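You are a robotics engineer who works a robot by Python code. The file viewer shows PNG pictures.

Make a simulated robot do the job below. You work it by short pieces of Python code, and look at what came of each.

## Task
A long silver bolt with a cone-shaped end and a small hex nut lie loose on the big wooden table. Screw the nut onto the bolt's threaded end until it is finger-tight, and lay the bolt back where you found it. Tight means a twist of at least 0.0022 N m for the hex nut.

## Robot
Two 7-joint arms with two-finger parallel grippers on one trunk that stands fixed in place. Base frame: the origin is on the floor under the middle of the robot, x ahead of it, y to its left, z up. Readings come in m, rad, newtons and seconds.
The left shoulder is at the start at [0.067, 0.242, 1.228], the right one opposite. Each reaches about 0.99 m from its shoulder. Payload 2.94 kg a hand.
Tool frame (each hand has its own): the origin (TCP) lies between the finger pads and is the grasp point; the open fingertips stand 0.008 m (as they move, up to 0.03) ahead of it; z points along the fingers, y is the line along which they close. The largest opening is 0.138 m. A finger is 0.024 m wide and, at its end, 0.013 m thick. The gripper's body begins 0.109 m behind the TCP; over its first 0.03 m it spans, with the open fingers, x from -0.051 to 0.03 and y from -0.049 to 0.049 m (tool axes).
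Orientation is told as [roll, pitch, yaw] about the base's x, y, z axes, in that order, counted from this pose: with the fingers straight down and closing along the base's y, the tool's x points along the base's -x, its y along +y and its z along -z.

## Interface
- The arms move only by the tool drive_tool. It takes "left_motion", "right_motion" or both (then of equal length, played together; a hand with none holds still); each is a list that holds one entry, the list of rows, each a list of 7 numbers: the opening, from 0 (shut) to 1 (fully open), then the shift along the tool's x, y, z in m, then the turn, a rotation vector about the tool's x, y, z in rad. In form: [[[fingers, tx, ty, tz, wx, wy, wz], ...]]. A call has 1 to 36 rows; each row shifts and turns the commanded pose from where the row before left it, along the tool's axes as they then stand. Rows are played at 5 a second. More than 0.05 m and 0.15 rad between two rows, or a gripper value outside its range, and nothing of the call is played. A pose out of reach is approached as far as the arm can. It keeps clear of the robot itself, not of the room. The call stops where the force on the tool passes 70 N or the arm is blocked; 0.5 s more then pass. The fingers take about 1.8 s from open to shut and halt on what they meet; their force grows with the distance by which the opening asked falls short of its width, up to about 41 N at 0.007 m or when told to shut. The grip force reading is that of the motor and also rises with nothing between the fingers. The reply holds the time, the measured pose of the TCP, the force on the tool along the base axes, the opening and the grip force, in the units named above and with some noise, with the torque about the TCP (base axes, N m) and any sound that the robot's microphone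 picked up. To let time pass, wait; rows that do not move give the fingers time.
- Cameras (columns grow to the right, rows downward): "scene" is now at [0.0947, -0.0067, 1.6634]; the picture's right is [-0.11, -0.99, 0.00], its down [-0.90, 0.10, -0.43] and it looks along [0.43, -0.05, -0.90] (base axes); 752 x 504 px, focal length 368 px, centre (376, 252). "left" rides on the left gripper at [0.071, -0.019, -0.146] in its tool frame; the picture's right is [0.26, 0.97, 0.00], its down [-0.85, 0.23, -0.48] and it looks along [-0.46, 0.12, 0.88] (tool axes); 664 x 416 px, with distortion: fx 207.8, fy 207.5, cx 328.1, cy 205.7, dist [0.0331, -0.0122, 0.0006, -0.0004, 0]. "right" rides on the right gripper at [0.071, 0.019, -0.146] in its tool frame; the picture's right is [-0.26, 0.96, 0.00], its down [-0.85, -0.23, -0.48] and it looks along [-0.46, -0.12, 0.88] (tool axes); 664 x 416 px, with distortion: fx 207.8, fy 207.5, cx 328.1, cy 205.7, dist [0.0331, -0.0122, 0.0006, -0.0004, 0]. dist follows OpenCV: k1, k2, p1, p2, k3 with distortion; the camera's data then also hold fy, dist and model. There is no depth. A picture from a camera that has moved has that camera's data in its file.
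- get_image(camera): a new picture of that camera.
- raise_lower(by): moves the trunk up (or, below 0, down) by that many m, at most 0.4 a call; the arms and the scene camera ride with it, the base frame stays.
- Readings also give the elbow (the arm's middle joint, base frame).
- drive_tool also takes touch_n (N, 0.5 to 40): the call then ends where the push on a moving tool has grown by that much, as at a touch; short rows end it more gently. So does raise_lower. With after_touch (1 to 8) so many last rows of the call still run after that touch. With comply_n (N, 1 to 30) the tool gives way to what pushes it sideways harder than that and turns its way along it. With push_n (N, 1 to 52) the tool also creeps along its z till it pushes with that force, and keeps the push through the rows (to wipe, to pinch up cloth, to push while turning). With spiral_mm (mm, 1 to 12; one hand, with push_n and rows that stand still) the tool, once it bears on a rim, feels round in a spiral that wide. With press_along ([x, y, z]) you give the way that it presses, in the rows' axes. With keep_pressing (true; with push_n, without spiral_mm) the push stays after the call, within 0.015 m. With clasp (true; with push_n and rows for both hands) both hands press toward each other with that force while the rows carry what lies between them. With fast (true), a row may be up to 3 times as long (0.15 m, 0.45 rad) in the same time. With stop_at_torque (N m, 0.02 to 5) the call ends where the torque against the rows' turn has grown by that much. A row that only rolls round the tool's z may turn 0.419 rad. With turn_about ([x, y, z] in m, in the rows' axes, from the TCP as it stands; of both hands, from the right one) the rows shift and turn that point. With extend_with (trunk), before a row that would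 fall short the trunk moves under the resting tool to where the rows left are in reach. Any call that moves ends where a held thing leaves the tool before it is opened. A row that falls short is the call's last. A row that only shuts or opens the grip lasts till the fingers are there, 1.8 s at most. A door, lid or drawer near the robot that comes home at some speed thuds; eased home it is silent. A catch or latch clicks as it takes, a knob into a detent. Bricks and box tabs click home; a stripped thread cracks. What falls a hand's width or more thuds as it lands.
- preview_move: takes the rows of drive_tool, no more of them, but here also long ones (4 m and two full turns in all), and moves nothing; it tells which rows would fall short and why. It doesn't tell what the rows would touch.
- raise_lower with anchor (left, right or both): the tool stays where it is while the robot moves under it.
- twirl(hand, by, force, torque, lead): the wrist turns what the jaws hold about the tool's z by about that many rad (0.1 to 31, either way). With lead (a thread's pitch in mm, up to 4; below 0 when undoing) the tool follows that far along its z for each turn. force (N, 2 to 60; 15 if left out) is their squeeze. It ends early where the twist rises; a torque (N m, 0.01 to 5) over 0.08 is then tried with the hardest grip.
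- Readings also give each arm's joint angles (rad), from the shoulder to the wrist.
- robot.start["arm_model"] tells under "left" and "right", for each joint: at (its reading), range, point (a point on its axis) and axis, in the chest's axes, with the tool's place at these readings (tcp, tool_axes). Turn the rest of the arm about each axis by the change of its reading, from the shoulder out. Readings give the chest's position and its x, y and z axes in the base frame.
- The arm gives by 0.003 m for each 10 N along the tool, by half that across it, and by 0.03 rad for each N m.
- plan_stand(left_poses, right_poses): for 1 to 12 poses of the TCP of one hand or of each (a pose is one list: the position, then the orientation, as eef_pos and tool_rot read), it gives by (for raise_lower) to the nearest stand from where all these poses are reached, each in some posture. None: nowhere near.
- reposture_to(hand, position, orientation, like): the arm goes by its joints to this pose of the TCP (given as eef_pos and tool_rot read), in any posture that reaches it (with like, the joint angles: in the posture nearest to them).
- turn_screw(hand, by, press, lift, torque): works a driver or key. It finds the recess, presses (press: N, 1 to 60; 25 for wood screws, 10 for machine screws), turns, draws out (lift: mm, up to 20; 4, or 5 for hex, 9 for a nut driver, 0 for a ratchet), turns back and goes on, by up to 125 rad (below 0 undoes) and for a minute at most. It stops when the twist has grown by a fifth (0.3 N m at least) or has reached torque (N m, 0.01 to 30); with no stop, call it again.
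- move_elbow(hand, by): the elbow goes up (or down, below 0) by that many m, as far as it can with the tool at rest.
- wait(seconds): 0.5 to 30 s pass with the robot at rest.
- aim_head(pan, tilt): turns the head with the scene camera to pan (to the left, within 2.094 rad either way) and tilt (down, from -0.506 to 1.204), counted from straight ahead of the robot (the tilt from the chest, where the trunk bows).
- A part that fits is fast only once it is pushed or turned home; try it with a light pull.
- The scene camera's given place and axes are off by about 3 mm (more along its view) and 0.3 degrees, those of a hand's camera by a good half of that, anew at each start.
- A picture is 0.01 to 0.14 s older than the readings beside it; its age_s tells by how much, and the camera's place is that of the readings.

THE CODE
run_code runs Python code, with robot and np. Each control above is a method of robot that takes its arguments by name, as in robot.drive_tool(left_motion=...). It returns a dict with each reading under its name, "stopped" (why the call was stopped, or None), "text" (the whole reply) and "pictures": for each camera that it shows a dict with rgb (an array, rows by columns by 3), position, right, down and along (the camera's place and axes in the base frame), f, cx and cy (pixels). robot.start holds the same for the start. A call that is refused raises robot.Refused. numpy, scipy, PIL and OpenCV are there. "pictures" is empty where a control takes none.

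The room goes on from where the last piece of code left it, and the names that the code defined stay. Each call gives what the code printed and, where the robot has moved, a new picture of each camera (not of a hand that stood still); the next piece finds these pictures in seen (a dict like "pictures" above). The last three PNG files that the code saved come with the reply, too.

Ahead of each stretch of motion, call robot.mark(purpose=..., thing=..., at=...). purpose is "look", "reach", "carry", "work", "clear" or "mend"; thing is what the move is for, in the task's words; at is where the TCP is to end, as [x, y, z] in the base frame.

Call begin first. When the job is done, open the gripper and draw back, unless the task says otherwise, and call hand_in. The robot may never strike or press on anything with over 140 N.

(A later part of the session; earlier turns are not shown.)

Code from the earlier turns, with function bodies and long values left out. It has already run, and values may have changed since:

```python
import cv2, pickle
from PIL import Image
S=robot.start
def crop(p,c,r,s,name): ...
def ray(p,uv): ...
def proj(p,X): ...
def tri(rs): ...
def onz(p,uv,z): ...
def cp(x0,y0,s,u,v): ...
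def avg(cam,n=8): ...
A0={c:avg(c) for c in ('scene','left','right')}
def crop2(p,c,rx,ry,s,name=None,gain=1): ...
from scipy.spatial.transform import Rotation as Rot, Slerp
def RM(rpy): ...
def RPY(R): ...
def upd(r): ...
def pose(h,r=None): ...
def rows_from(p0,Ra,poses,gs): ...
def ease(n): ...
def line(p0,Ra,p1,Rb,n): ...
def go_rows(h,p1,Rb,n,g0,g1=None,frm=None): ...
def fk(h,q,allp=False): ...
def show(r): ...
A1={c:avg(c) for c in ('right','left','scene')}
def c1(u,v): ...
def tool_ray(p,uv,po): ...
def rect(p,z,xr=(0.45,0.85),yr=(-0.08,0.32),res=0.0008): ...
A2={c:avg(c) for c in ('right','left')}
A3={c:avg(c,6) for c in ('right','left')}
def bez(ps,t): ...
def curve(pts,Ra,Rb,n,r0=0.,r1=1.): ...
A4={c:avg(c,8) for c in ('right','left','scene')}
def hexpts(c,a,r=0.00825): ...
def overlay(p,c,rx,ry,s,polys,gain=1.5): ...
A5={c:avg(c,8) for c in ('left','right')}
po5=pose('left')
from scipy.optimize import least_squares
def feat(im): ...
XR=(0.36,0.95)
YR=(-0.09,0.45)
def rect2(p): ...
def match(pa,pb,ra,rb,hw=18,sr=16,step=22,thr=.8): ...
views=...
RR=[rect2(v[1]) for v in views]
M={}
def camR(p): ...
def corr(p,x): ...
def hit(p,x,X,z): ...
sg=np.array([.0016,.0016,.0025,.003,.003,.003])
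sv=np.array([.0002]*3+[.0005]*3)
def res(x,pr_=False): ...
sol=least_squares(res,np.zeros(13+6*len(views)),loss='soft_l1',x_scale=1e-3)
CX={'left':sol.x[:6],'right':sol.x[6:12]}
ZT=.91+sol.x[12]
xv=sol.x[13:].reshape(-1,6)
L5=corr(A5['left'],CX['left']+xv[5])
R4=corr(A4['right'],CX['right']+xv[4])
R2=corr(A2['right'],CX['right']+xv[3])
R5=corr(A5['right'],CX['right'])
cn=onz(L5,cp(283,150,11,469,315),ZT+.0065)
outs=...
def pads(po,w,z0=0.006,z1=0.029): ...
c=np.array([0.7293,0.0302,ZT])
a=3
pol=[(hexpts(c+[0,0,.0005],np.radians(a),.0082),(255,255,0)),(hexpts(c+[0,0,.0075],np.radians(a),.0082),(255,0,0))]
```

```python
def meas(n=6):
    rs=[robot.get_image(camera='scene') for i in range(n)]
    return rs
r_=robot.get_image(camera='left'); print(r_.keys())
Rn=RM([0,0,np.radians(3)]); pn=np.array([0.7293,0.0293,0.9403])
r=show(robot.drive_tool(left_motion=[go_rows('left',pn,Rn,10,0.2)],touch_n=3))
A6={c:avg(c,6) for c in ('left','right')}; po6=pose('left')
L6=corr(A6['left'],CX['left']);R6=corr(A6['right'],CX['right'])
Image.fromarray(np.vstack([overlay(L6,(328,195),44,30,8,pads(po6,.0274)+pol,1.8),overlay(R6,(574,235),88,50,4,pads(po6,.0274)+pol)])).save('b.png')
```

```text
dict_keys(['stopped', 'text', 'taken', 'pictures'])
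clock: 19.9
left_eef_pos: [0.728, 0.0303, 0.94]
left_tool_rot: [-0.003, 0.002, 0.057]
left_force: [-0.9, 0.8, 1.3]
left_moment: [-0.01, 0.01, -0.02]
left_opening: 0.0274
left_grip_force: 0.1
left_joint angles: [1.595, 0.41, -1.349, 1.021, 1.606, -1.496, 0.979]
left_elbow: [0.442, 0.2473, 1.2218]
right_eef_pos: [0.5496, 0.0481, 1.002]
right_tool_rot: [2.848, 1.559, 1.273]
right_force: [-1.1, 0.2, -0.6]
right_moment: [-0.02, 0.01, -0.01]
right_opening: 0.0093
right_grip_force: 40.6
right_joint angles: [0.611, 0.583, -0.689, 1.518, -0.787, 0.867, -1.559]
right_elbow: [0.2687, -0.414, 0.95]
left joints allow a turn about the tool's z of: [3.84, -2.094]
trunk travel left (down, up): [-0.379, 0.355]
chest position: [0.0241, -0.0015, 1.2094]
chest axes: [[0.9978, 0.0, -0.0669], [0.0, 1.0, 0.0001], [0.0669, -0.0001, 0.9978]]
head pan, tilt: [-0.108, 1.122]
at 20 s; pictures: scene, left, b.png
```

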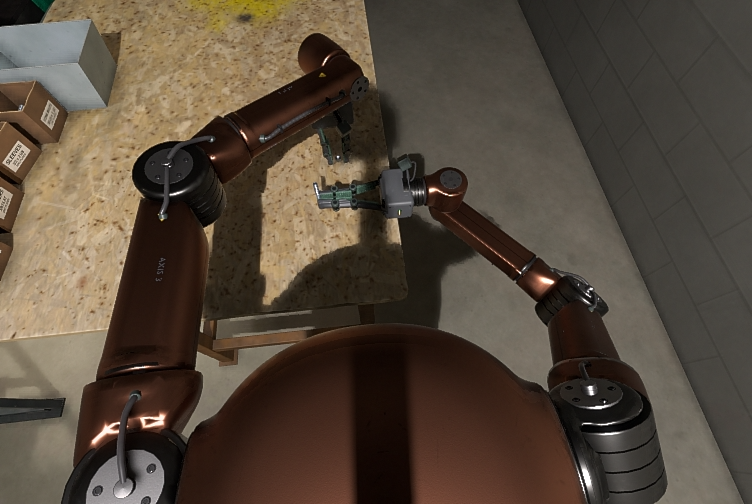

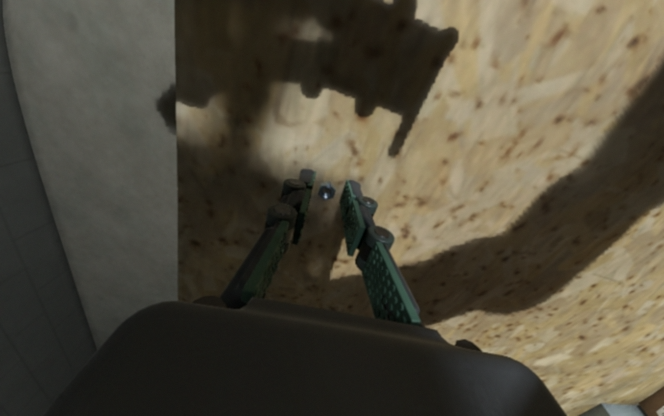

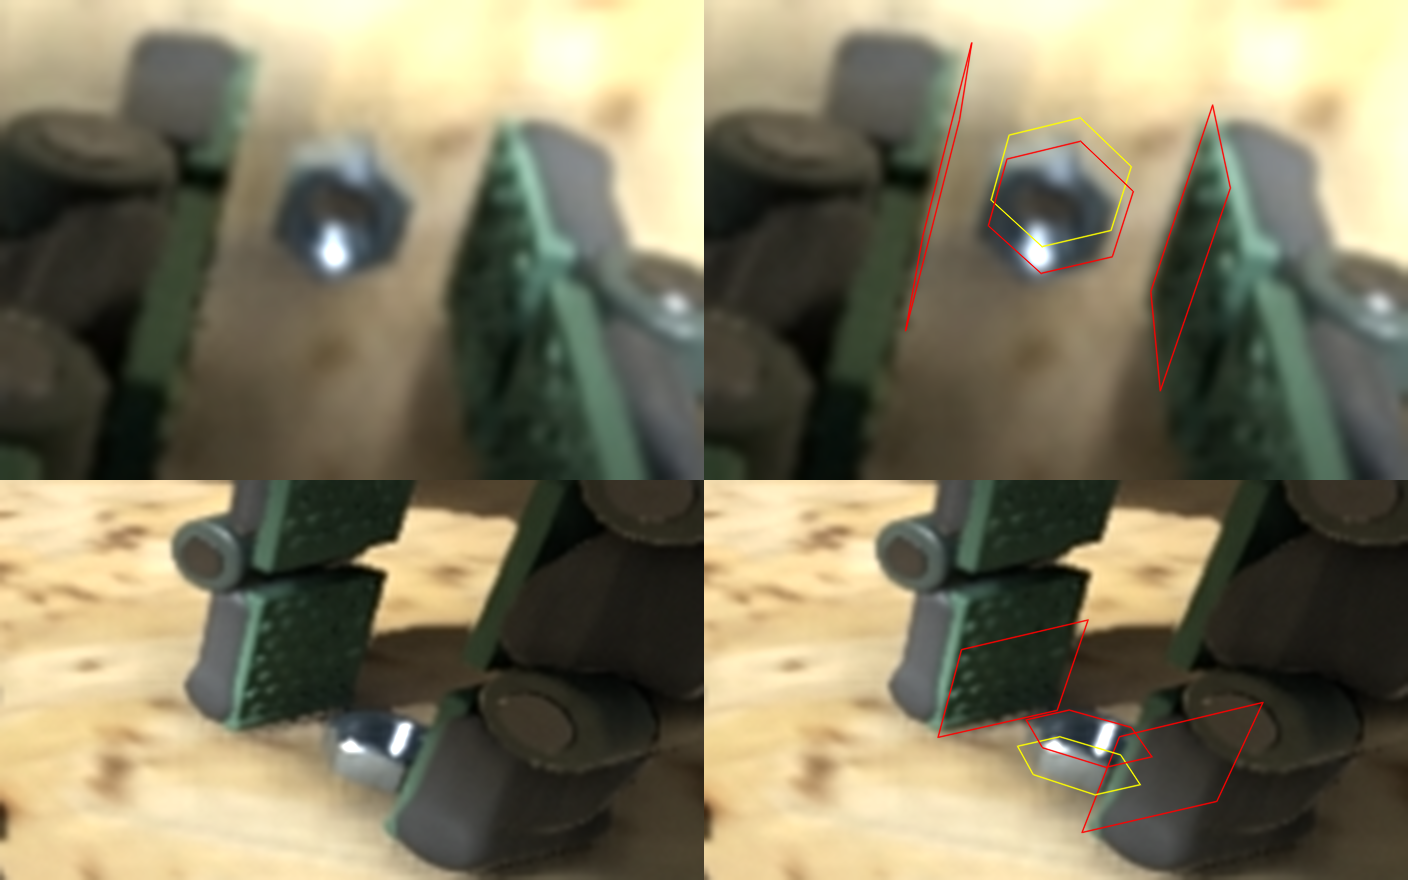

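```python
TC={}
for h in ('left','right'):
    L=[]
    for rr in (S,r):
        if h in rr['pictures']:
            p,R=pose(h,rr); c=rr['pictures'][h]; t=R.T@(c['position']-p); Q=R.T@camR(c); L.append((t,Q)); print(h,1000*t,Rot.from_matrix(Q).as_rotvec())
    TC[h]=(np.mean([x[0] for x in L],0),Rot.from_matrix([x[1] for x in L]).mean().as_matrix())
def tpose(h,c):
    t,Q=TC[h]; R=Rot.from_matrix(camR(c)@Q.T).as_matrix(); return c['position']-R@t,R
for A in (A5,A6):
    p,R=tpose('left',A['left']); print(p,RPY(R))
for A in (A1,A2,A3,A4,A5,A6):
    p,R=tpose('right',A['right']); print(p,R[:,0])
for i in range(4): print(tpose('left',robot.get_image(camera='left')['pictures']['left'])[0])
po6=tpose('left',A6['left'])
o,d=tool_ray(L6,cp(284,165,8,343,220),po6); zz=po6[0][2]-ZT-.0078; print(1000*(o+d*(zz-o[2])/d[2]))
Image.fromarray(np.vstack([overlay(L6,(328,195),44,30,8,pads(po6,.0274)+pol,1.8),overlay(R6,(574,235),88,50,4,pads(po6,.0274)+pol)])).save('b.png')
```

```text
left [  71.7266  -19.2257 -145.9476] [-0.4224 -0.3231  1.2761]
right [  70.7543   19.6542 -145.7906] [-0.3457 -0.452   1.7937]
[0.7291 0.0323 0.965 ] [ 0.0031 -0.004   0.2054]
[0.7292 0.0296 0.9389] [-0.0043  0.0023  0.0555]
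[0.5944 0.0713 0.9811] [-0.0911  0.9958 -0.0007]
[0.597  0.0739 0.9397] [-0.0808  0.9967 -0.0009]
[0.5974 0.0742 0.9402] [-0.0811  0.9967 -0.0013]
[0.5481 0.05   1.002 ] [-0.0033 -0.0078  1.    ]
[0.5482 0.0498 1.002 ] [-0.0032 -0.0067  1.    ]
[0.5482 0.0498 1.002 ] [-0.0032 -0.0067  1.    ]
[0.7292 0.0296 0.9389]
[0.7292 0.0296 0.9389]
[0.7292 0.0296 0.9389]
[0.7292 0.0296 0.9389]
[-1.8493 -0.3829 20.2995]
at 20 s; pictures: b.png
```

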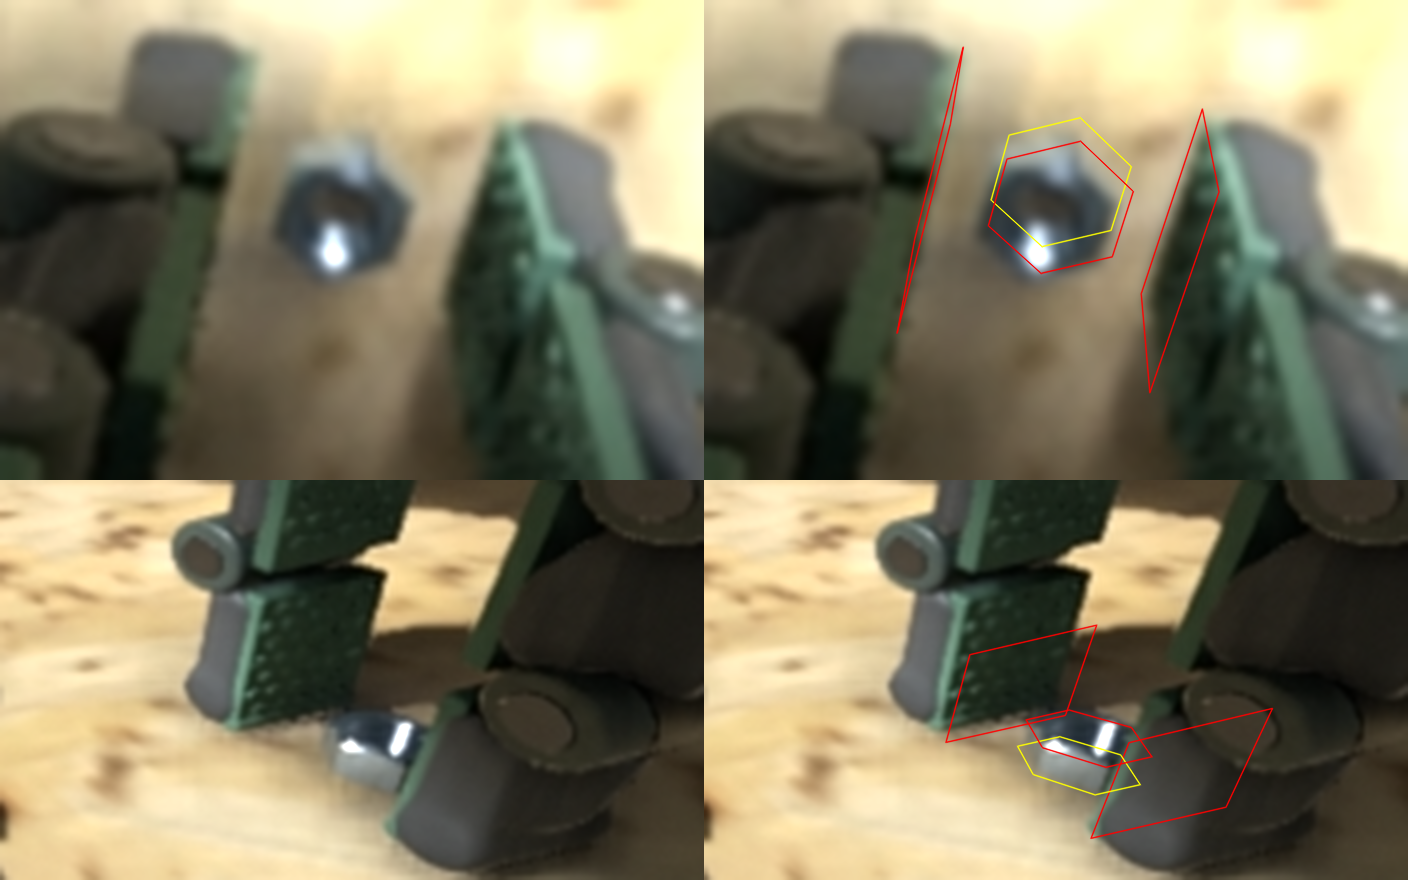

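```python
views=[('left',A0['left']),('right',A0['right']),('right',A1['right']),('right',A2['right']),('right',A4['right']),('left',A5['left']),('left',A6['left']),('right',A6['right'])]
RR=[rect2(v[1]) for v in views]
M={}
for a in range(len(views)):
    for b in range(a+1,len(views)):
        m=match(views[a][1],views[b][1],RR[a],RR[b],thr=.85)
        if len(m)>4: M[a,b]=m
sv=np.array([.001]*3+[.002]*3)/2.5; sg=np.array([.0016,.0016,.0025,.003,.003,.003])/2.5
sv*=6; sg*=6
sol=least_squares(res,np.zeros(13+6*len(views)),loss='cauchy',f_scale=.5,x_scale=1e-3)
print(1000*sol.x[:13]); xv=sol.x[13:].reshape(-1,6); print(1000*xv)
CX={'left':sol.x[:6],'right':sol.x[6:12]}; ZT=.91+sol.x[12]
VC=[corr(v[1],CX[v[0]]+xv[i]) for i,v in enumerate(views)]
print(np.median(abs(res(sol.x)[100:]))*.5)
L6,R6=VC[6],VC[7]
crop2(L6,(328,192),30,28,18,'a.png',1.7); crop2(R6,(575,240),45,42,12,'b.png',1.4);
```

```text
[  0.2191   0.0694 161.7808  -0.0016  -0.0031   0.0164 171.553  -19.8694
 167.8983  -0.0197  -0.002   -0.0105  58.4387]
[[-220.1806 -108.7227  212.7226   -0.0002   -0.0015    0.0037]
 [ 141.7422  -84.1543  234.2238   -0.0015    0.0012   -0.0016]
 [ -49.0404   -0.074     0.1394   -0.0001    0.0001    0.0021]
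 [ -51.2514   20.6301  -34.4498   -0.0006    0.       -0.0019]
 [   0.1219    0.0385   -0.1167   -0.0045   -0.0011   -0.0032]
 [  30.3928   -0.1204    0.0599    0.0011   -0.0014    0.002 ]
 [  32.9036    8.8644  -24.9327   -0.0015    0.0015    0.0016]
 [  -0.0652   -0.0895    0.0222   -0.002    -0.0011   -0.    ]]
0.00019587712118962486
a.png 298 164 18
b.png 530 198 12
at 20 s; pictures: a.png, b.png
```

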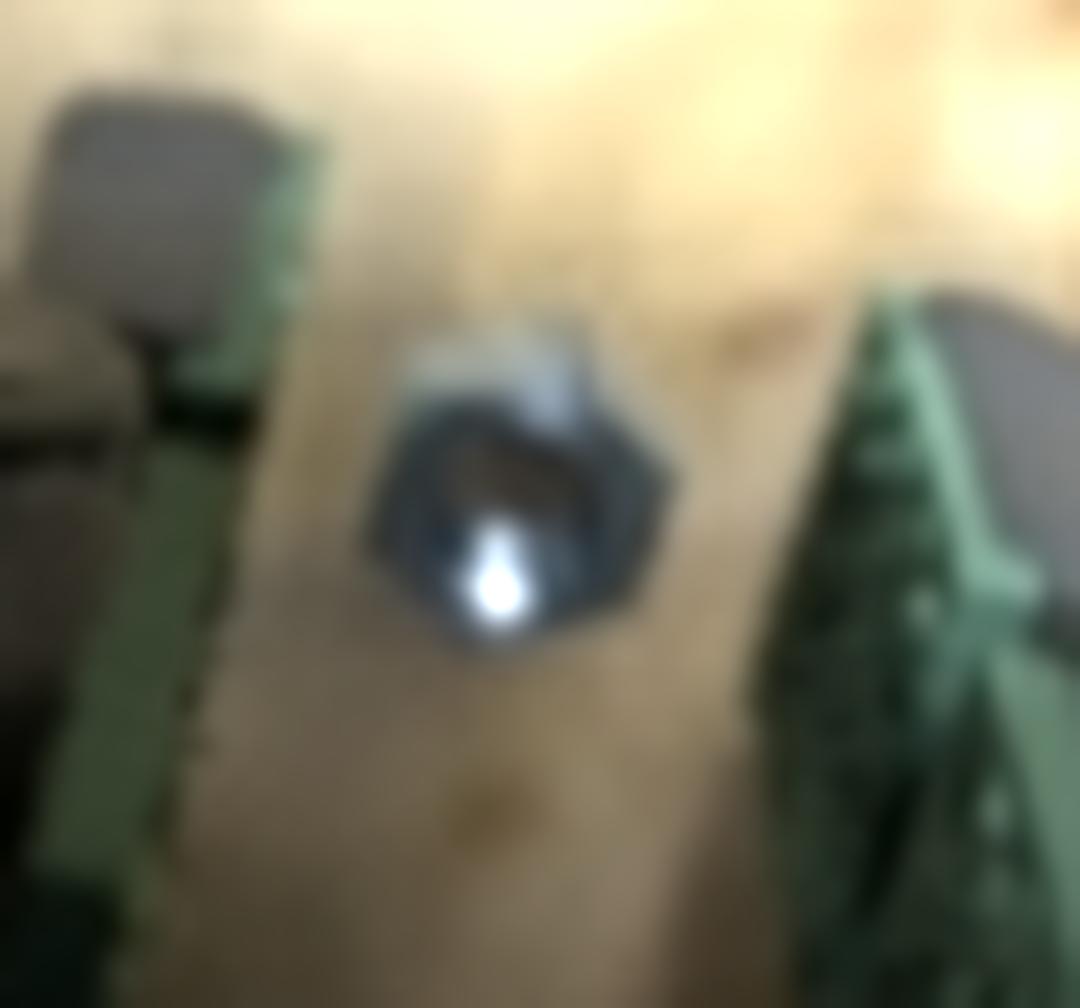

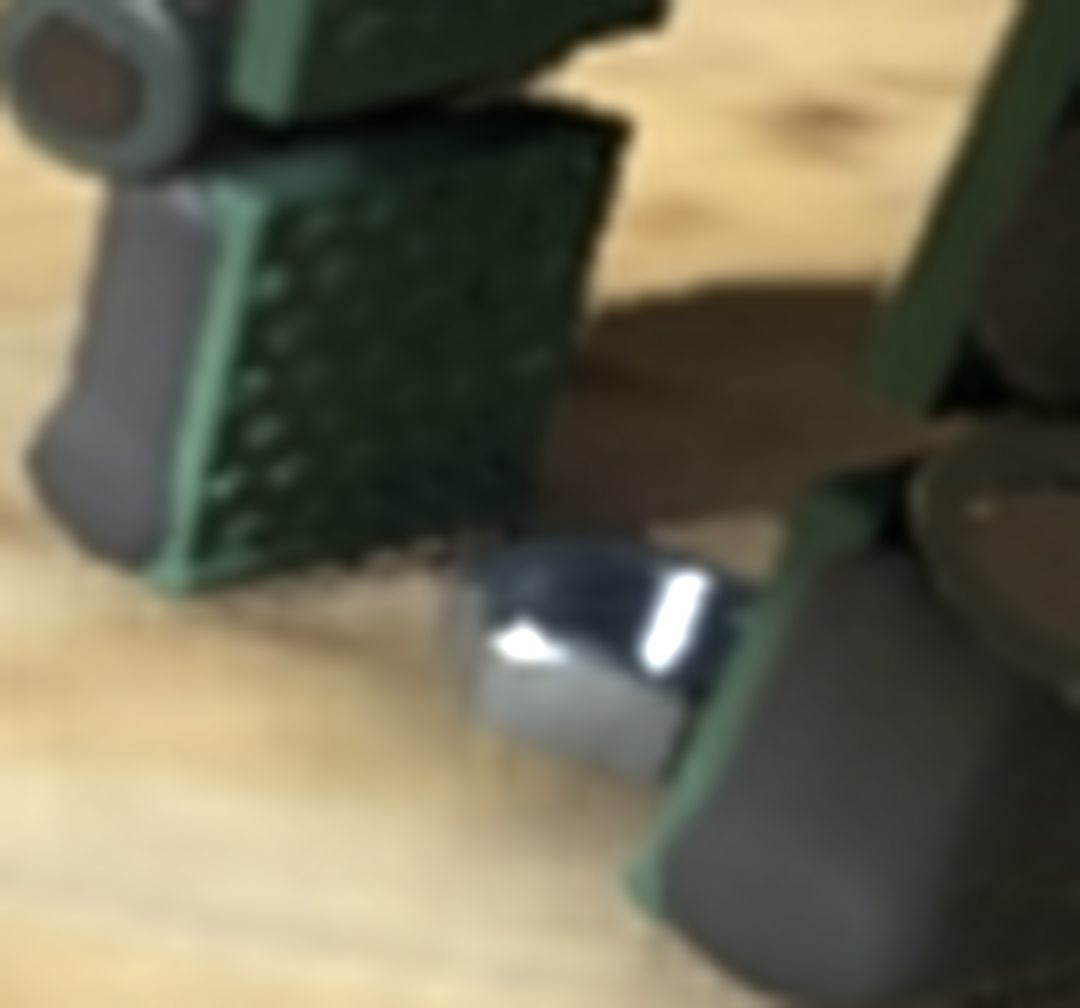

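```python
def bundle(views,M,sv=np.array([.001]*3+[.002]*3)):
    sg=np.array([.0016,.0016,.0025,.003,.003,.003])
    def res(x):
        cx={'left':x[:6],'right':x[6:12]}; z=.91+x[12]; xv=x[13:].reshape(-1,6); out=[x[:6]/sg,x[6:12]/sg,[x[12]/.002],(xv/sv).ravel()]
        for (a,b),m in M.items():
            X=hit(views[a][1],cx[views[a][0]]+xv[a],m[:,0],z); pb=views[b][1]; qb=corr(pb,cx[views[b][0]]+xv[b])
            c=(X-qb['position'])@camR(qb); c0=(m[:,1]-pb['position'])@camR(pb)
            e=(c/np.linalg.norm(c,axis=1)[:,None]-c0/np.linalg.norm(c0,axis=1)[:,None]).ravel()*208/.2
            out.append(np.sign(e)*np.sqrt(np.log1p(e*e)))
        return np.concatenate(out)
    s=least_squares(res,np.zeros(13+6*len(views)),x_scale=1e-3); return s,res(s.x)
sol,rs_=bundle(views,M)
print(1000*sol.x[:13]); xv=sol.x[13:].reshape(-1,6); print(1000*xv, np.median(abs(rs_[100:])))
CX={'left':sol.x[:6],'right':sol.x[6:12]}; ZT=.91+sol.x[12]
VC=[corr(v[1],CX[v[0]]+xv[i]) for i,v in enumerate(views)]
L6,R6=VC[6],VC[7]
a_=lambda u,v: cp(298,164,18,u,v); b_=lambda u,v: cp(530,198,12,u,v)
K1=tri([ray(L6,a_(868,290)),ray(R6,b_(190,592))]);K2=tri([ray(L6,a_(748,690)),ray(R6,b_(522,522))]);K3=tri([ray(L6,a_(332,135)),ray(R6,b_(622,888))])
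print(K1,K2,K3); print('pad centre',(K2[0]+K3[0])/2)
print('nut',onz(L6,a_(522,520),ZT+.0075),tri([ray(VC[5],cp(283,150,11,469,315)),ray(VC[3],cp(460,190,25,440,412)),ray(VC[4],cp(561,237,16,365,205)),ray(L6,a_(522,520))]))
```

```text
[ 1.0705 -0.5018 -0.2458 -0.6763 -1.8908  0.0051  1.2182  0.9679 -1.5338
 -4.4533 -1.0178 -1.226   0.4119]
[[-0.018  -0.0202  0.9265 -0.2361 -1.2035 -0.2927]
 [ 0.1822  0.3926 -0.6911  0.0138 -1.0583 -0.5893]
 [ 0.4914 -0.1665  0.516   0.0238  0.9423  1.4366]
 [ 0.768  -0.3118  0.1557 -1.6578  0.8089 -1.2486]
 [-0.4375  0.2219 -0.0637 -0.3079 -0.7136 -0.1861]
 [-0.1272  0.641  -0.5437  0.6878 -1.312   0.0636]
 [ 0.5461 -0.8096 -0.4194 -0.7516  1.6758  0.2277]
 [-0.5391  0.219  -0.1563 -0.0333 -0.4244  0.0442]] 0.16269169192080757
(array([0.7155, 0.0433, 0.9126]), [0.0, 0.0]) (array([0.7389, 0.0456, 0.911 ]), [0.0, 0.0]) (array([0.7168, 0.016 , 0.9116]), [0.0003, 0.0003])
pad centre [0.7278 0.0308 0.9113]
nut [0.7303 0.0304 0.9179] (array([0.7299, 0.0301, 0.9179]), [0.0003, 0.0002, 0.0002, 0.0004])
at 20 s; pictures: none, as the robot has not moved
```

```python
p,R=pose('left')
d=R.T@np.array([0.0021,-0.0004,0.0001])
r=show(robot.drive_tool(left_motion=[[[0.17,*(d/2),0,0,0],[0.14,*(d/2),0,0,0]]]))
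A7={c:avg(c,6) for c in ('left','right')}
crop2(A7['left'],(328,192),30,28,18,'a.png',1.7);
```

```text
clock: 20.6
left_eef_pos: [0.7295, 0.0284, 0.9392]
left_tool_rot: [-0.003, 0.004, 0.057]
left_force: [-0.2, 0.1, 1.4]
left_moment: [-0.01, 0.01, -0.01]
left_opening: 0.0193
left_grip_force: 0.0
left_joint angles: [1.597, 0.401, -1.347, 1.007, 1.606, -1.497, 0.972]
left_elbow: [0.4444, 0.2418, 1.2232]
right_eef_pos: [0.5496, 0.0482, 1.0019]
right_tool_rot: [2.864, 1.562, 1.289]
right_force: [0.3, -0.2, 0.0]
right_moment: [0.0, -0.01, 0.01]
right_opening: 0.0093
right_grip_force: 41.0
right_joint angles: [0.611, 0.583, -0.689, 1.518, -0.787, 0.867, -1.559]
right_elbow: [0.2687, -0.414, 0.95]
left joints allow a turn about the tool's z of: [3.84, -2.094]
trunk travel left (down, up): [-0.379, 0.355]
chest position: [0.0243, -0.0014, 1.2093]
chest axes: [[0.9978, 0.0, -0.067], [0.0, 1.0, 0.0001], [0.067, -0.0001, 0.9978]]
head pan, tilt: [-0.108, 1.122]
a.png 298 164 18
at 21 s; pictures: scene, left, a.png
```

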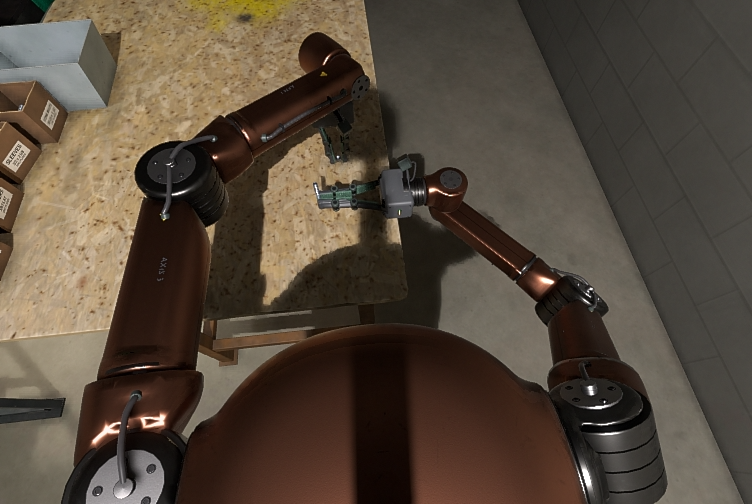

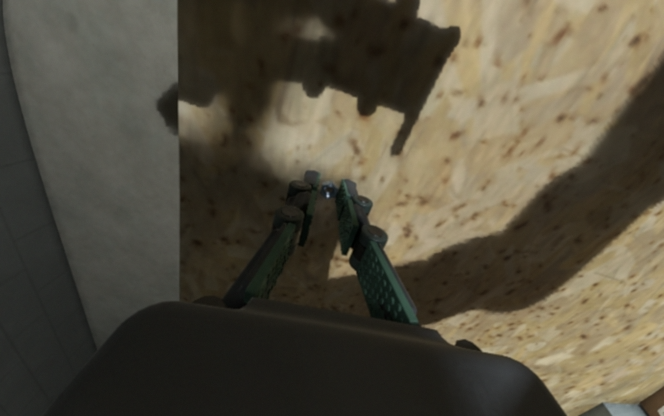

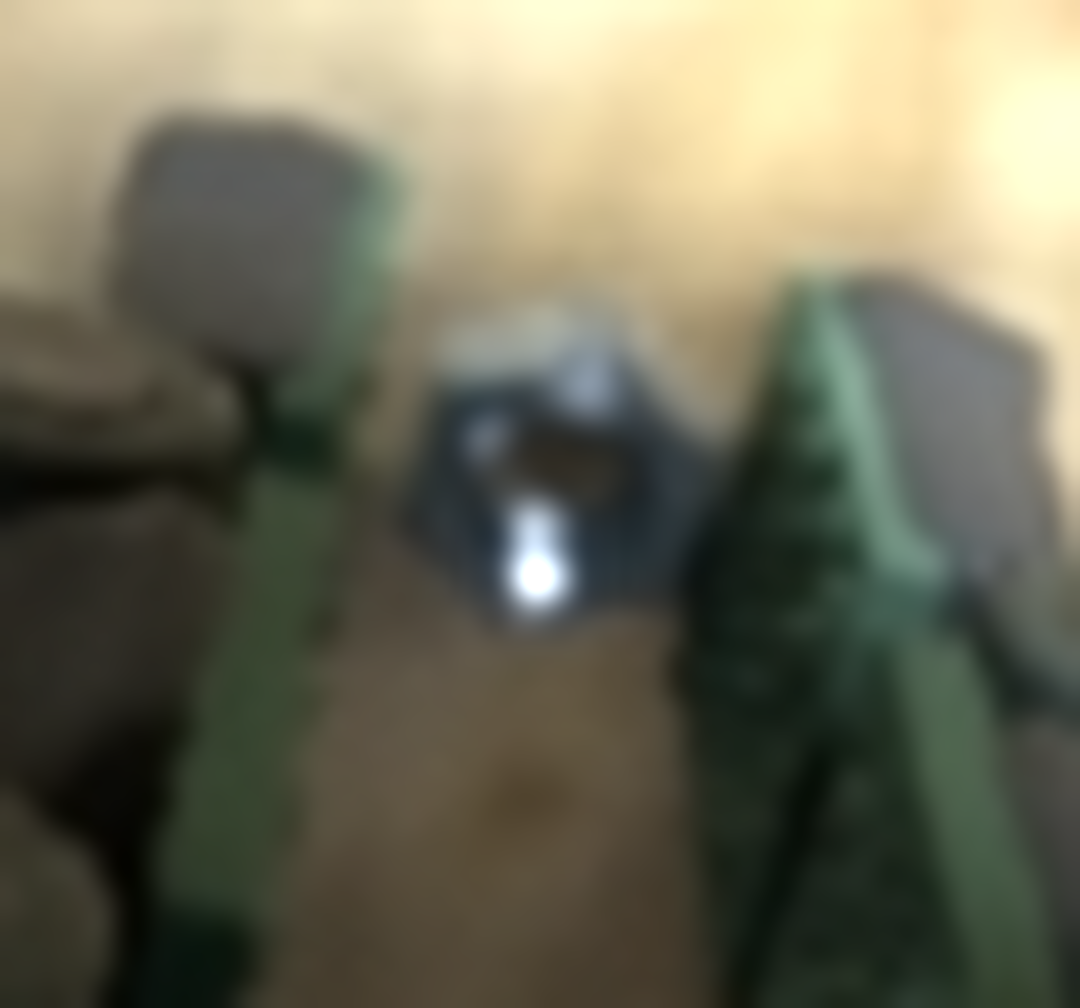

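```python
r=show(robot.drive_tool(left_motion=[[[0,0,0,0,0,0,0],[0,0,0,0,0,0,0]]]))
A8={c:avg(c,6) for c in ('left','right')}; po8=pose('left')
crop2(A8['left'],(328,192),30,28,18,'a.png',1.7); crop2(A8['right'],(575,240),45,42,12,'b.png',1.4);
```

```text
clock: 21.8
left_eef_pos: [0.7299, 0.0283, 0.9389]
left_tool_rot: [-0.003, 0.004, 0.057]
left_force: [0.4, 0.1, -0.7]
left_mean force: [-0.21, 0.1, 0.05]
left_moment: [0.02, 0.01, -0.01]
left_opening: 0.0145
left_grip_force: 41.1
left_joint angles: [1.597, 0.4, -1.347, 1.004, 1.606, -1.497, 0.97]
left_elbow: [0.4425, 0.2416, 1.2229]
right_eef_pos: [0.5496, 0.0481, 1.0019]
right_tool_rot: [2.863, 1.561, 1.29]
right_force: [-0.4, 0.4, -0.3]
right_mean force: [0.01, 0.02, -0.17]
right_moment: [0.01, -0.01, -0.04]
right_opening: 0.0093
right_grip_force: 40.8
right_joint angles: [0.611, 0.583, -0.689, 1.518, -0.787, 0.867, -1.559]
right_elbow: [0.2687, -0.414, 0.95]
left joints allow a turn about the tool's z of: [3.84, -2.094]
trunk travel left (down, up): [-0.379, 0.355]
chest position: [0.0243, -0.0015, 1.2093]
chest axes: [[0.9978, 0.0, -0.067], [0.0, 1.0, 0.0001], [0.067, -0.0001, 0.9978]]
head pan, tilt: [-0.108, 1.122]
a.png 298 164 18
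b.png 530 198 12
at 22 s; pictures: scene, left, a.png, b.png
```

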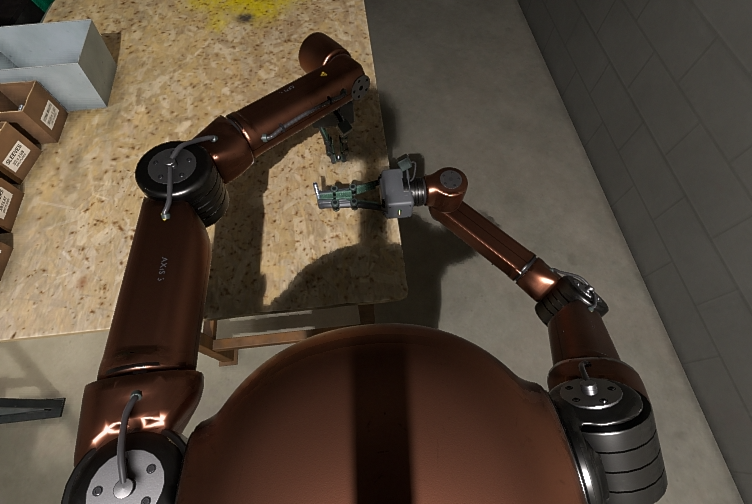

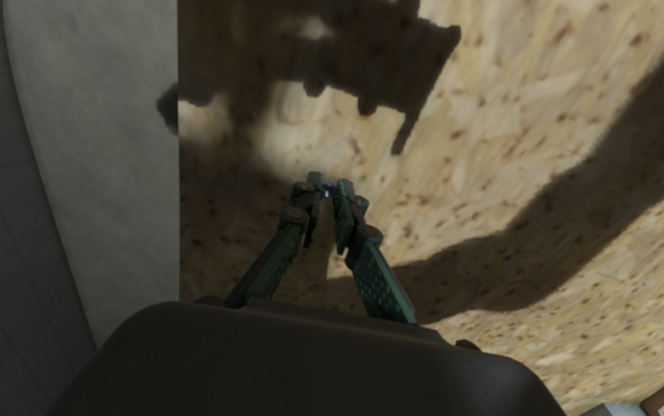

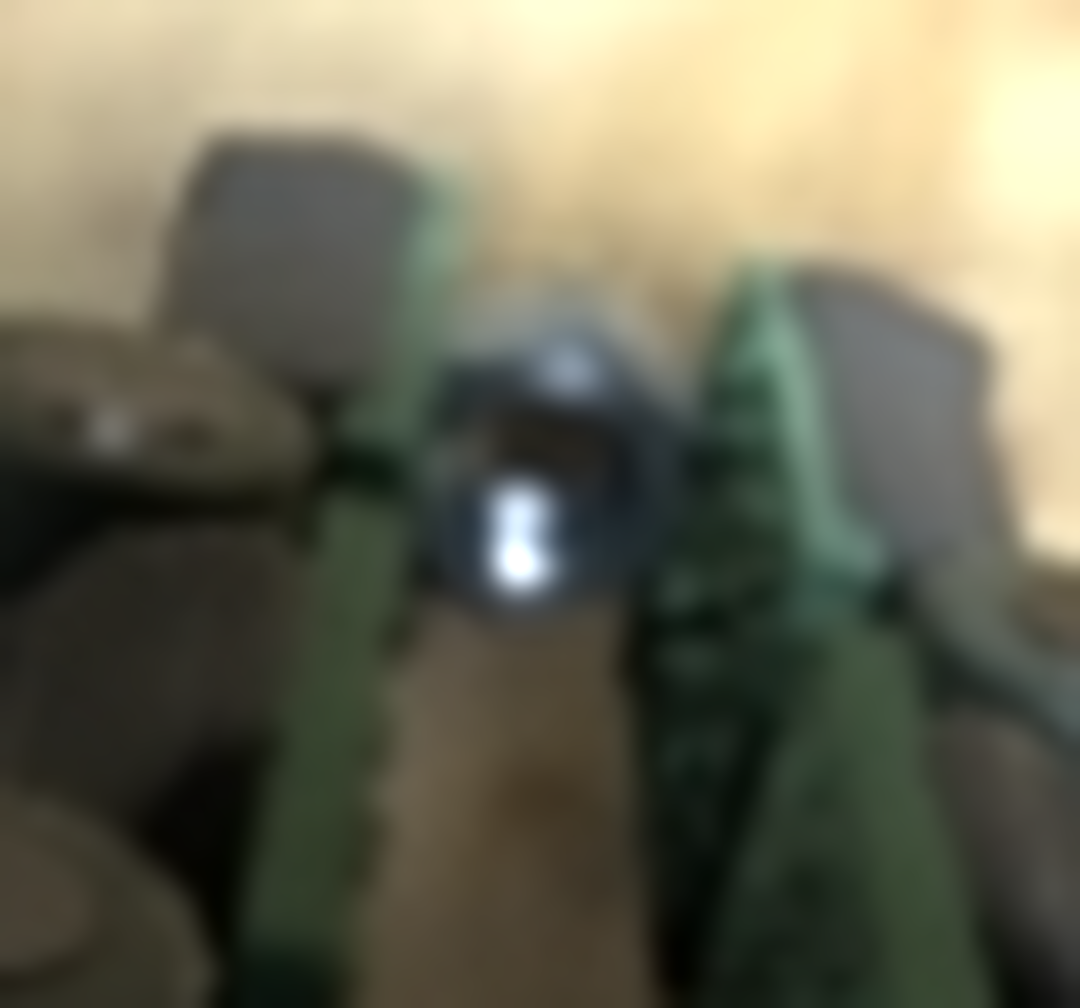

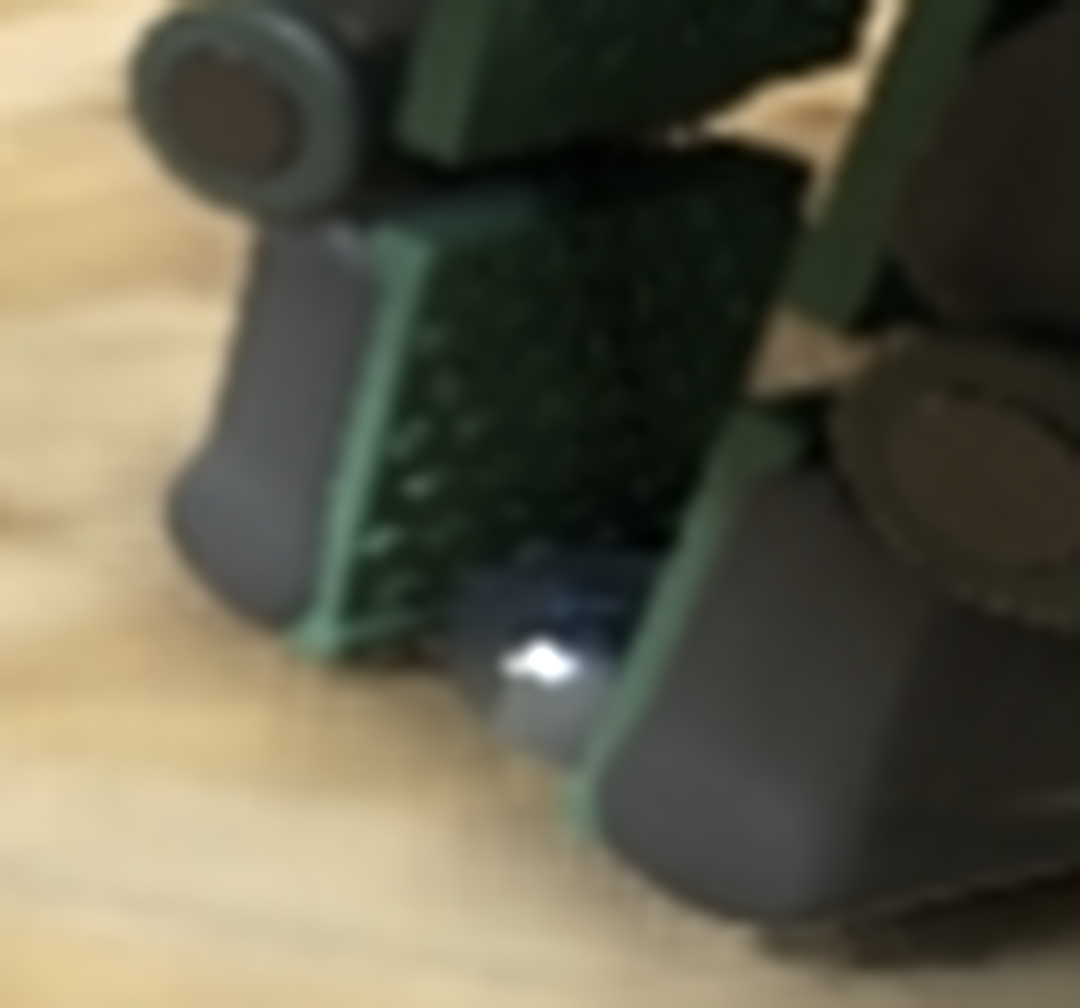

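```python
p,R=pose('left'); pt=np.array([0.5494,0.0724,1.111]); Rt=RM([0.005,0,np.radians(95)])
pr,Rr=pose('right'); ax=Rr@np.array([1,0,.0135]); print(ax)
Rt=RM([0,0,np.radians(95)])
ps=curve([p,p+[0,0,.14],[0.64,0.052,1.125],pt],R,Rt,22,0.1,1)
print(np.array([q for q,_ in ps])[10:])
rows=rows_from(p,R,ps,[0]*22)
pv=robot.preview_move(left_motion=[rows])['text'];print(pv)
if 'every row' in pv:
    robot.mark(purpose='carry',thing='hex nut',at=[0.5494,0.0724,1.088])
    r=show(robot.drive_tool(left_motion=[rows]))
    A9={c:avg(c,8) for c in ('left','right')}; po9=pose('left'); pr9=pose('right')
    crop2(A9['left'],(328,182),30,28,18,'a.png',1.5); crop2(A9['right'],(308,110),40,50,11,'b.png',1.4);
```

```text
[-0.0027  0.0041  1.0001]
[[0.6736 0.0427 1.0827]
 [0.6585 0.0465 1.0932]
 [0.6426 0.0504 1.1013]
 [0.6264 0.0543 1.107 ]
 [0.6106 0.0581 1.1107]
 [0.5958 0.0617 1.1127]
 [0.5824 0.0648 1.1134]
 [0.5709 0.0675 1.1132]
 [0.5617 0.0696 1.1125]
 [0.5549 0.0712 1.1118]
 [0.5508 0.0721 1.1112]
 [0.5494 0.0724 1.111 ]]
every row is in reach
clock: 26.6
left_eef_pos: [0.5503, 0.073, 1.1126]
left_tool_rot: [0.0, -0.001, 1.65]
left_force: [-0.1, 0.6, -0.6]
left_moment: [-0.02, 0.02, 0.01]
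left_opening: 0.0145
left_grip_force: 40.7
left_joint angles: [1.892, 0.913, -1.377, 1.878, 1.948, -1.534, 3.005]
left_elbow: [0.3848, 0.3906, 1.3692]
right_eef_pos: [0.5495, 0.048, 1.002]
right_tool_rot: [2.861, 1.561, 1.285]
right_force: [-0.4, 0.1, 0.1]
right_moment: [-0.03, 0.02, 0.0]
right_opening: 0.0093
right_grip_force: 41.1
right_joint angles: [0.613, 0.585, -0.688, 1.522, -0.787, 0.866, -1.553]
right_elbow: [0.2707, -0.4156, 0.9475]
left joints allow a turn about the tool's z of: [6.109, 0.0]
trunk travel left (down, up): [-0.379, 0.355]
chest position: [0.0254, -0.0005, 1.2078]
chest axes: [[0.9977, 0.0, -0.0678], [0.0, 1.0, 0.0003], [0.0678, -0.0003, 0.9977]]
head pan, tilt: [-0.108, 1.122]
a.png 298 154 18
b.png 268 60 11
at 27 s; pictures: scene, left, a.png, b.png
```

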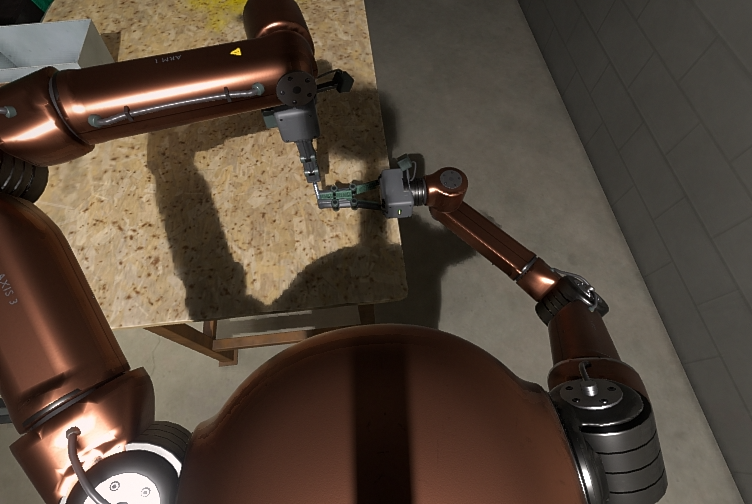

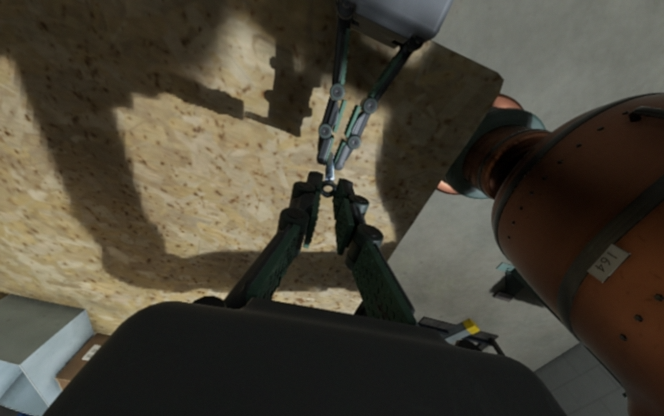

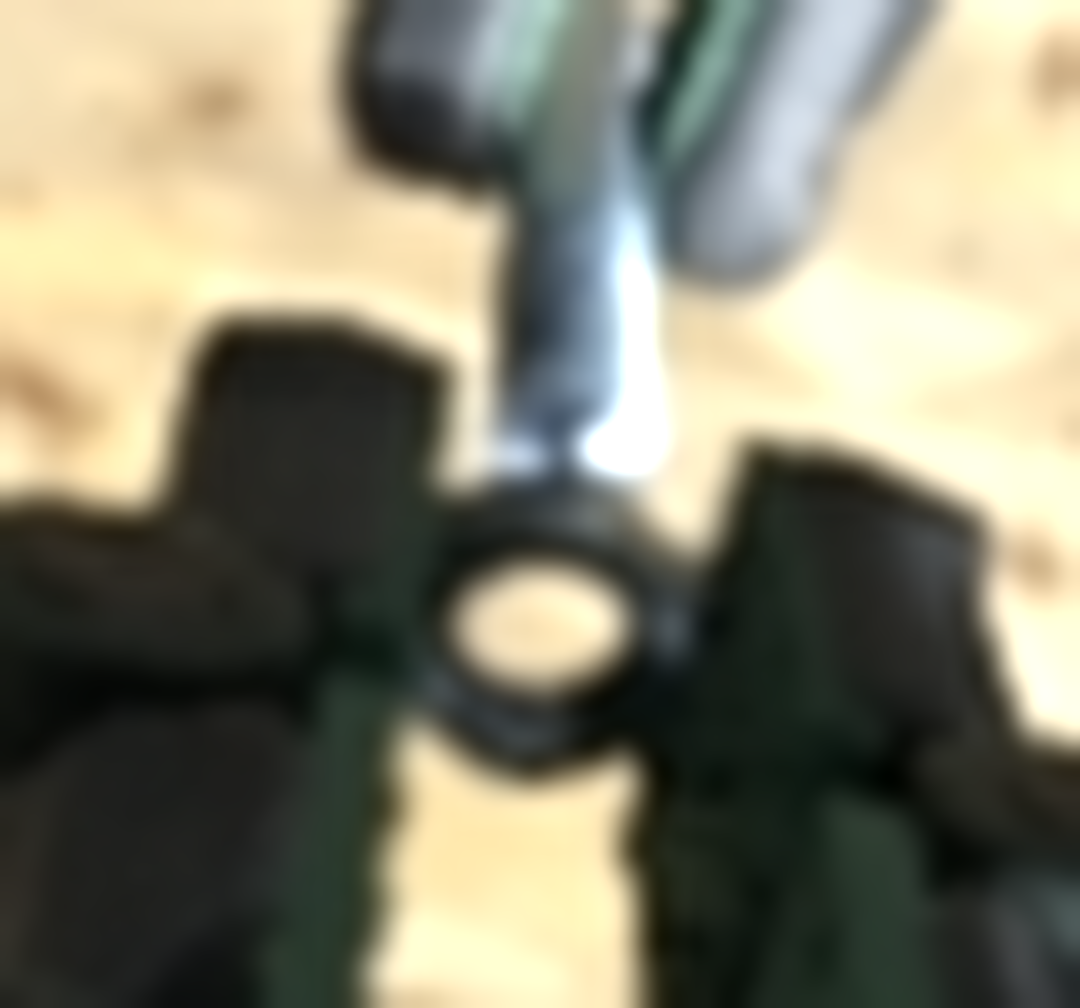

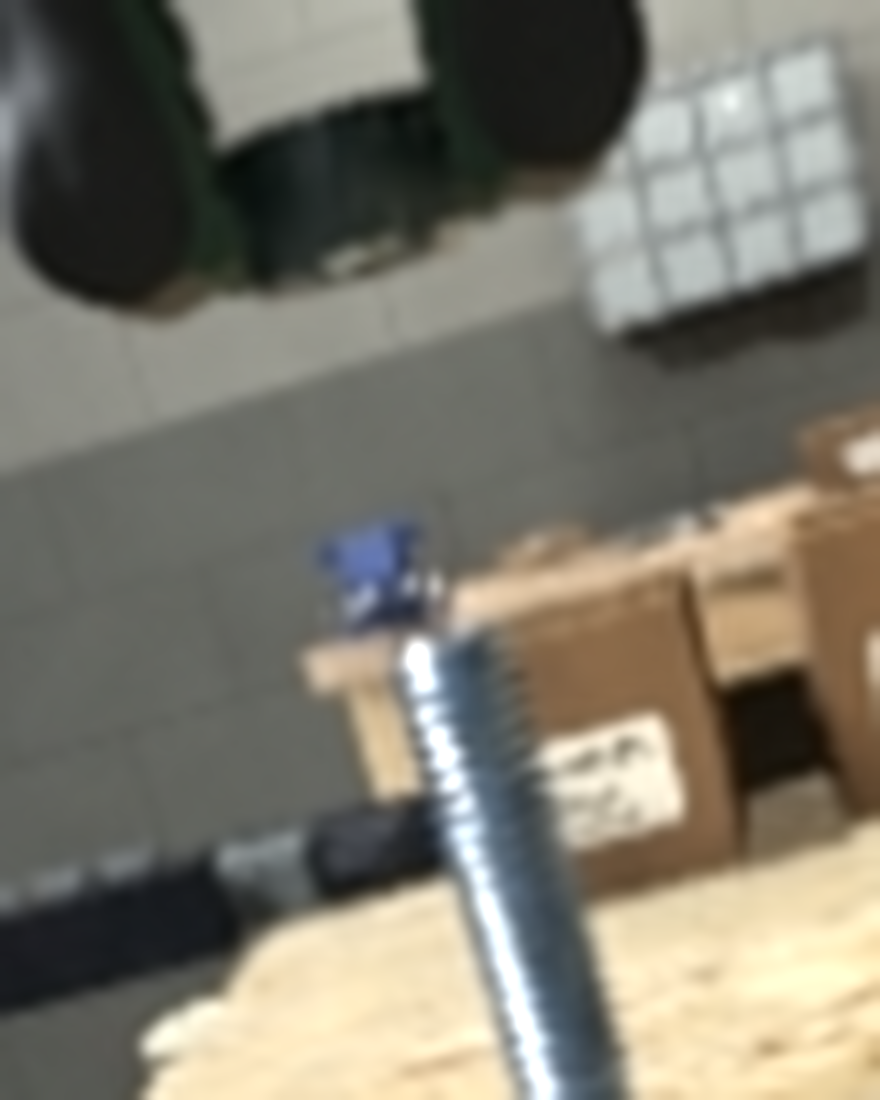

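```python
A9['scene']=avg('scene',10)
REF=[(VC[i],rect2(VC[i])) for i in (0,1)]
def locate(h,p,verbose=True):
    q=corr(p,CX[h]) if h in CX else p; rq=rect2(q); Xs=[];cs=[]
    for v,rv in REF:
        m=match(v,q,rv,rq,thr=.8,step=16)
        if len(m): Xs.append(hit(v,np.zeros(6),m[:,0],ZT)); cs.append((m[:,1]-q['position'])@camR(q))
    X=np.vstack(Xs);c0=np.vstack(cs);c0/=np.linalg.norm(c0,axis=1)[:,None]
    pri=np.array([.001]*3+[.002]*3)*(1 if h in CX else 3)
    def f(x):
        qq=corr(q,x); c=(X-qq['position'])@camR(qq); e=(c/np.linalg.norm(c,axis=1)[:,None]-c0).ravel()*p['f']/.2
        return np.concatenate([x/pri,np.sign(e)*np.sqrt(np.log1p(e*e))])
    s=least_squares(f,np.zeros(6),x_scale=1e-3)
    if verbose: print(h,len(X),1000*s.x,np.median(abs(s.fun)))
    return corr(q,s.x)
L9=locate('left',A9['left']);R9=locate('right',A9['right']);S9=locate('scene',A9['scene'])
a_=lambda u,v: cp(298,154,18,u,v); b_=lambda u,v: cp(268,60,11,u,v)
N=tri([ray(L9,a_(541,626)),ray(R9,b_(345,190))]); T=tri([ray(L9,a_(570,485)),ray(R9,b_(452,635))]); print(N,T)
print('kin nut',po9[0]+po9[1]@[0,0,.0242],'kin tip',pr9[0]+pr9[1]@[.058,0,.0247])
def circ(c,r,ax=np.array([0,0,1.]),n=24):
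    e1=np.cross(ax,[1,0,0]);e1/=np.linalg.norm(e1);e2=np.cross(ax,e1)
    return np.array([c+r*(np.cos(t)*e1+np.sin(t)*e2) for t in np.arange(n)*2*np.pi/n])
def model(N,T,yaw):
    return [(hexpts(N+[0,0,s*.004],yaw,.0082),(255,0,0)) for s in(-1,1)]+[(circ(T-ax*d,.0047),(0,255,0)) for d in (0,.032,.046)]
pol=model(N[0],T[0],1.65)
Image.fromarray(np.vstack([overlay(L9,(328,175),30,24,12,pol,1.1),overlay(S9,(316,184),20,20,18,pol,1.5)])).save('a.png')
Image.fromarray(overlay(R9,(310,125),40,62,8,pol,1.5)).save('b.png')
```

```text
left 974 [-0.5823 -0.5621 -0.5891  1.4606  1.9503  0.4586] 0.1282890149801399
right 755 [-0.4364  0.2424 -0.1135  0.0049 -0.7935 -0.257 ] 0.15861219690651315
scene 1109 [-3.7571 -1.4438 -2.8489 -1.5976 -2.4762 -0.6837] 0.0984515316533092
(array([0.5504, 0.0732, 1.0868]), [0.0003, 0.0003]) (array([0.5483, 0.0755, 1.0603]), [0.0007, 0.0007])
kin nut [0.5503 0.073  1.0884] kin tip [0.5495 0.0722 1.0602]
at 27 s; pictures: a.png, b.png
```

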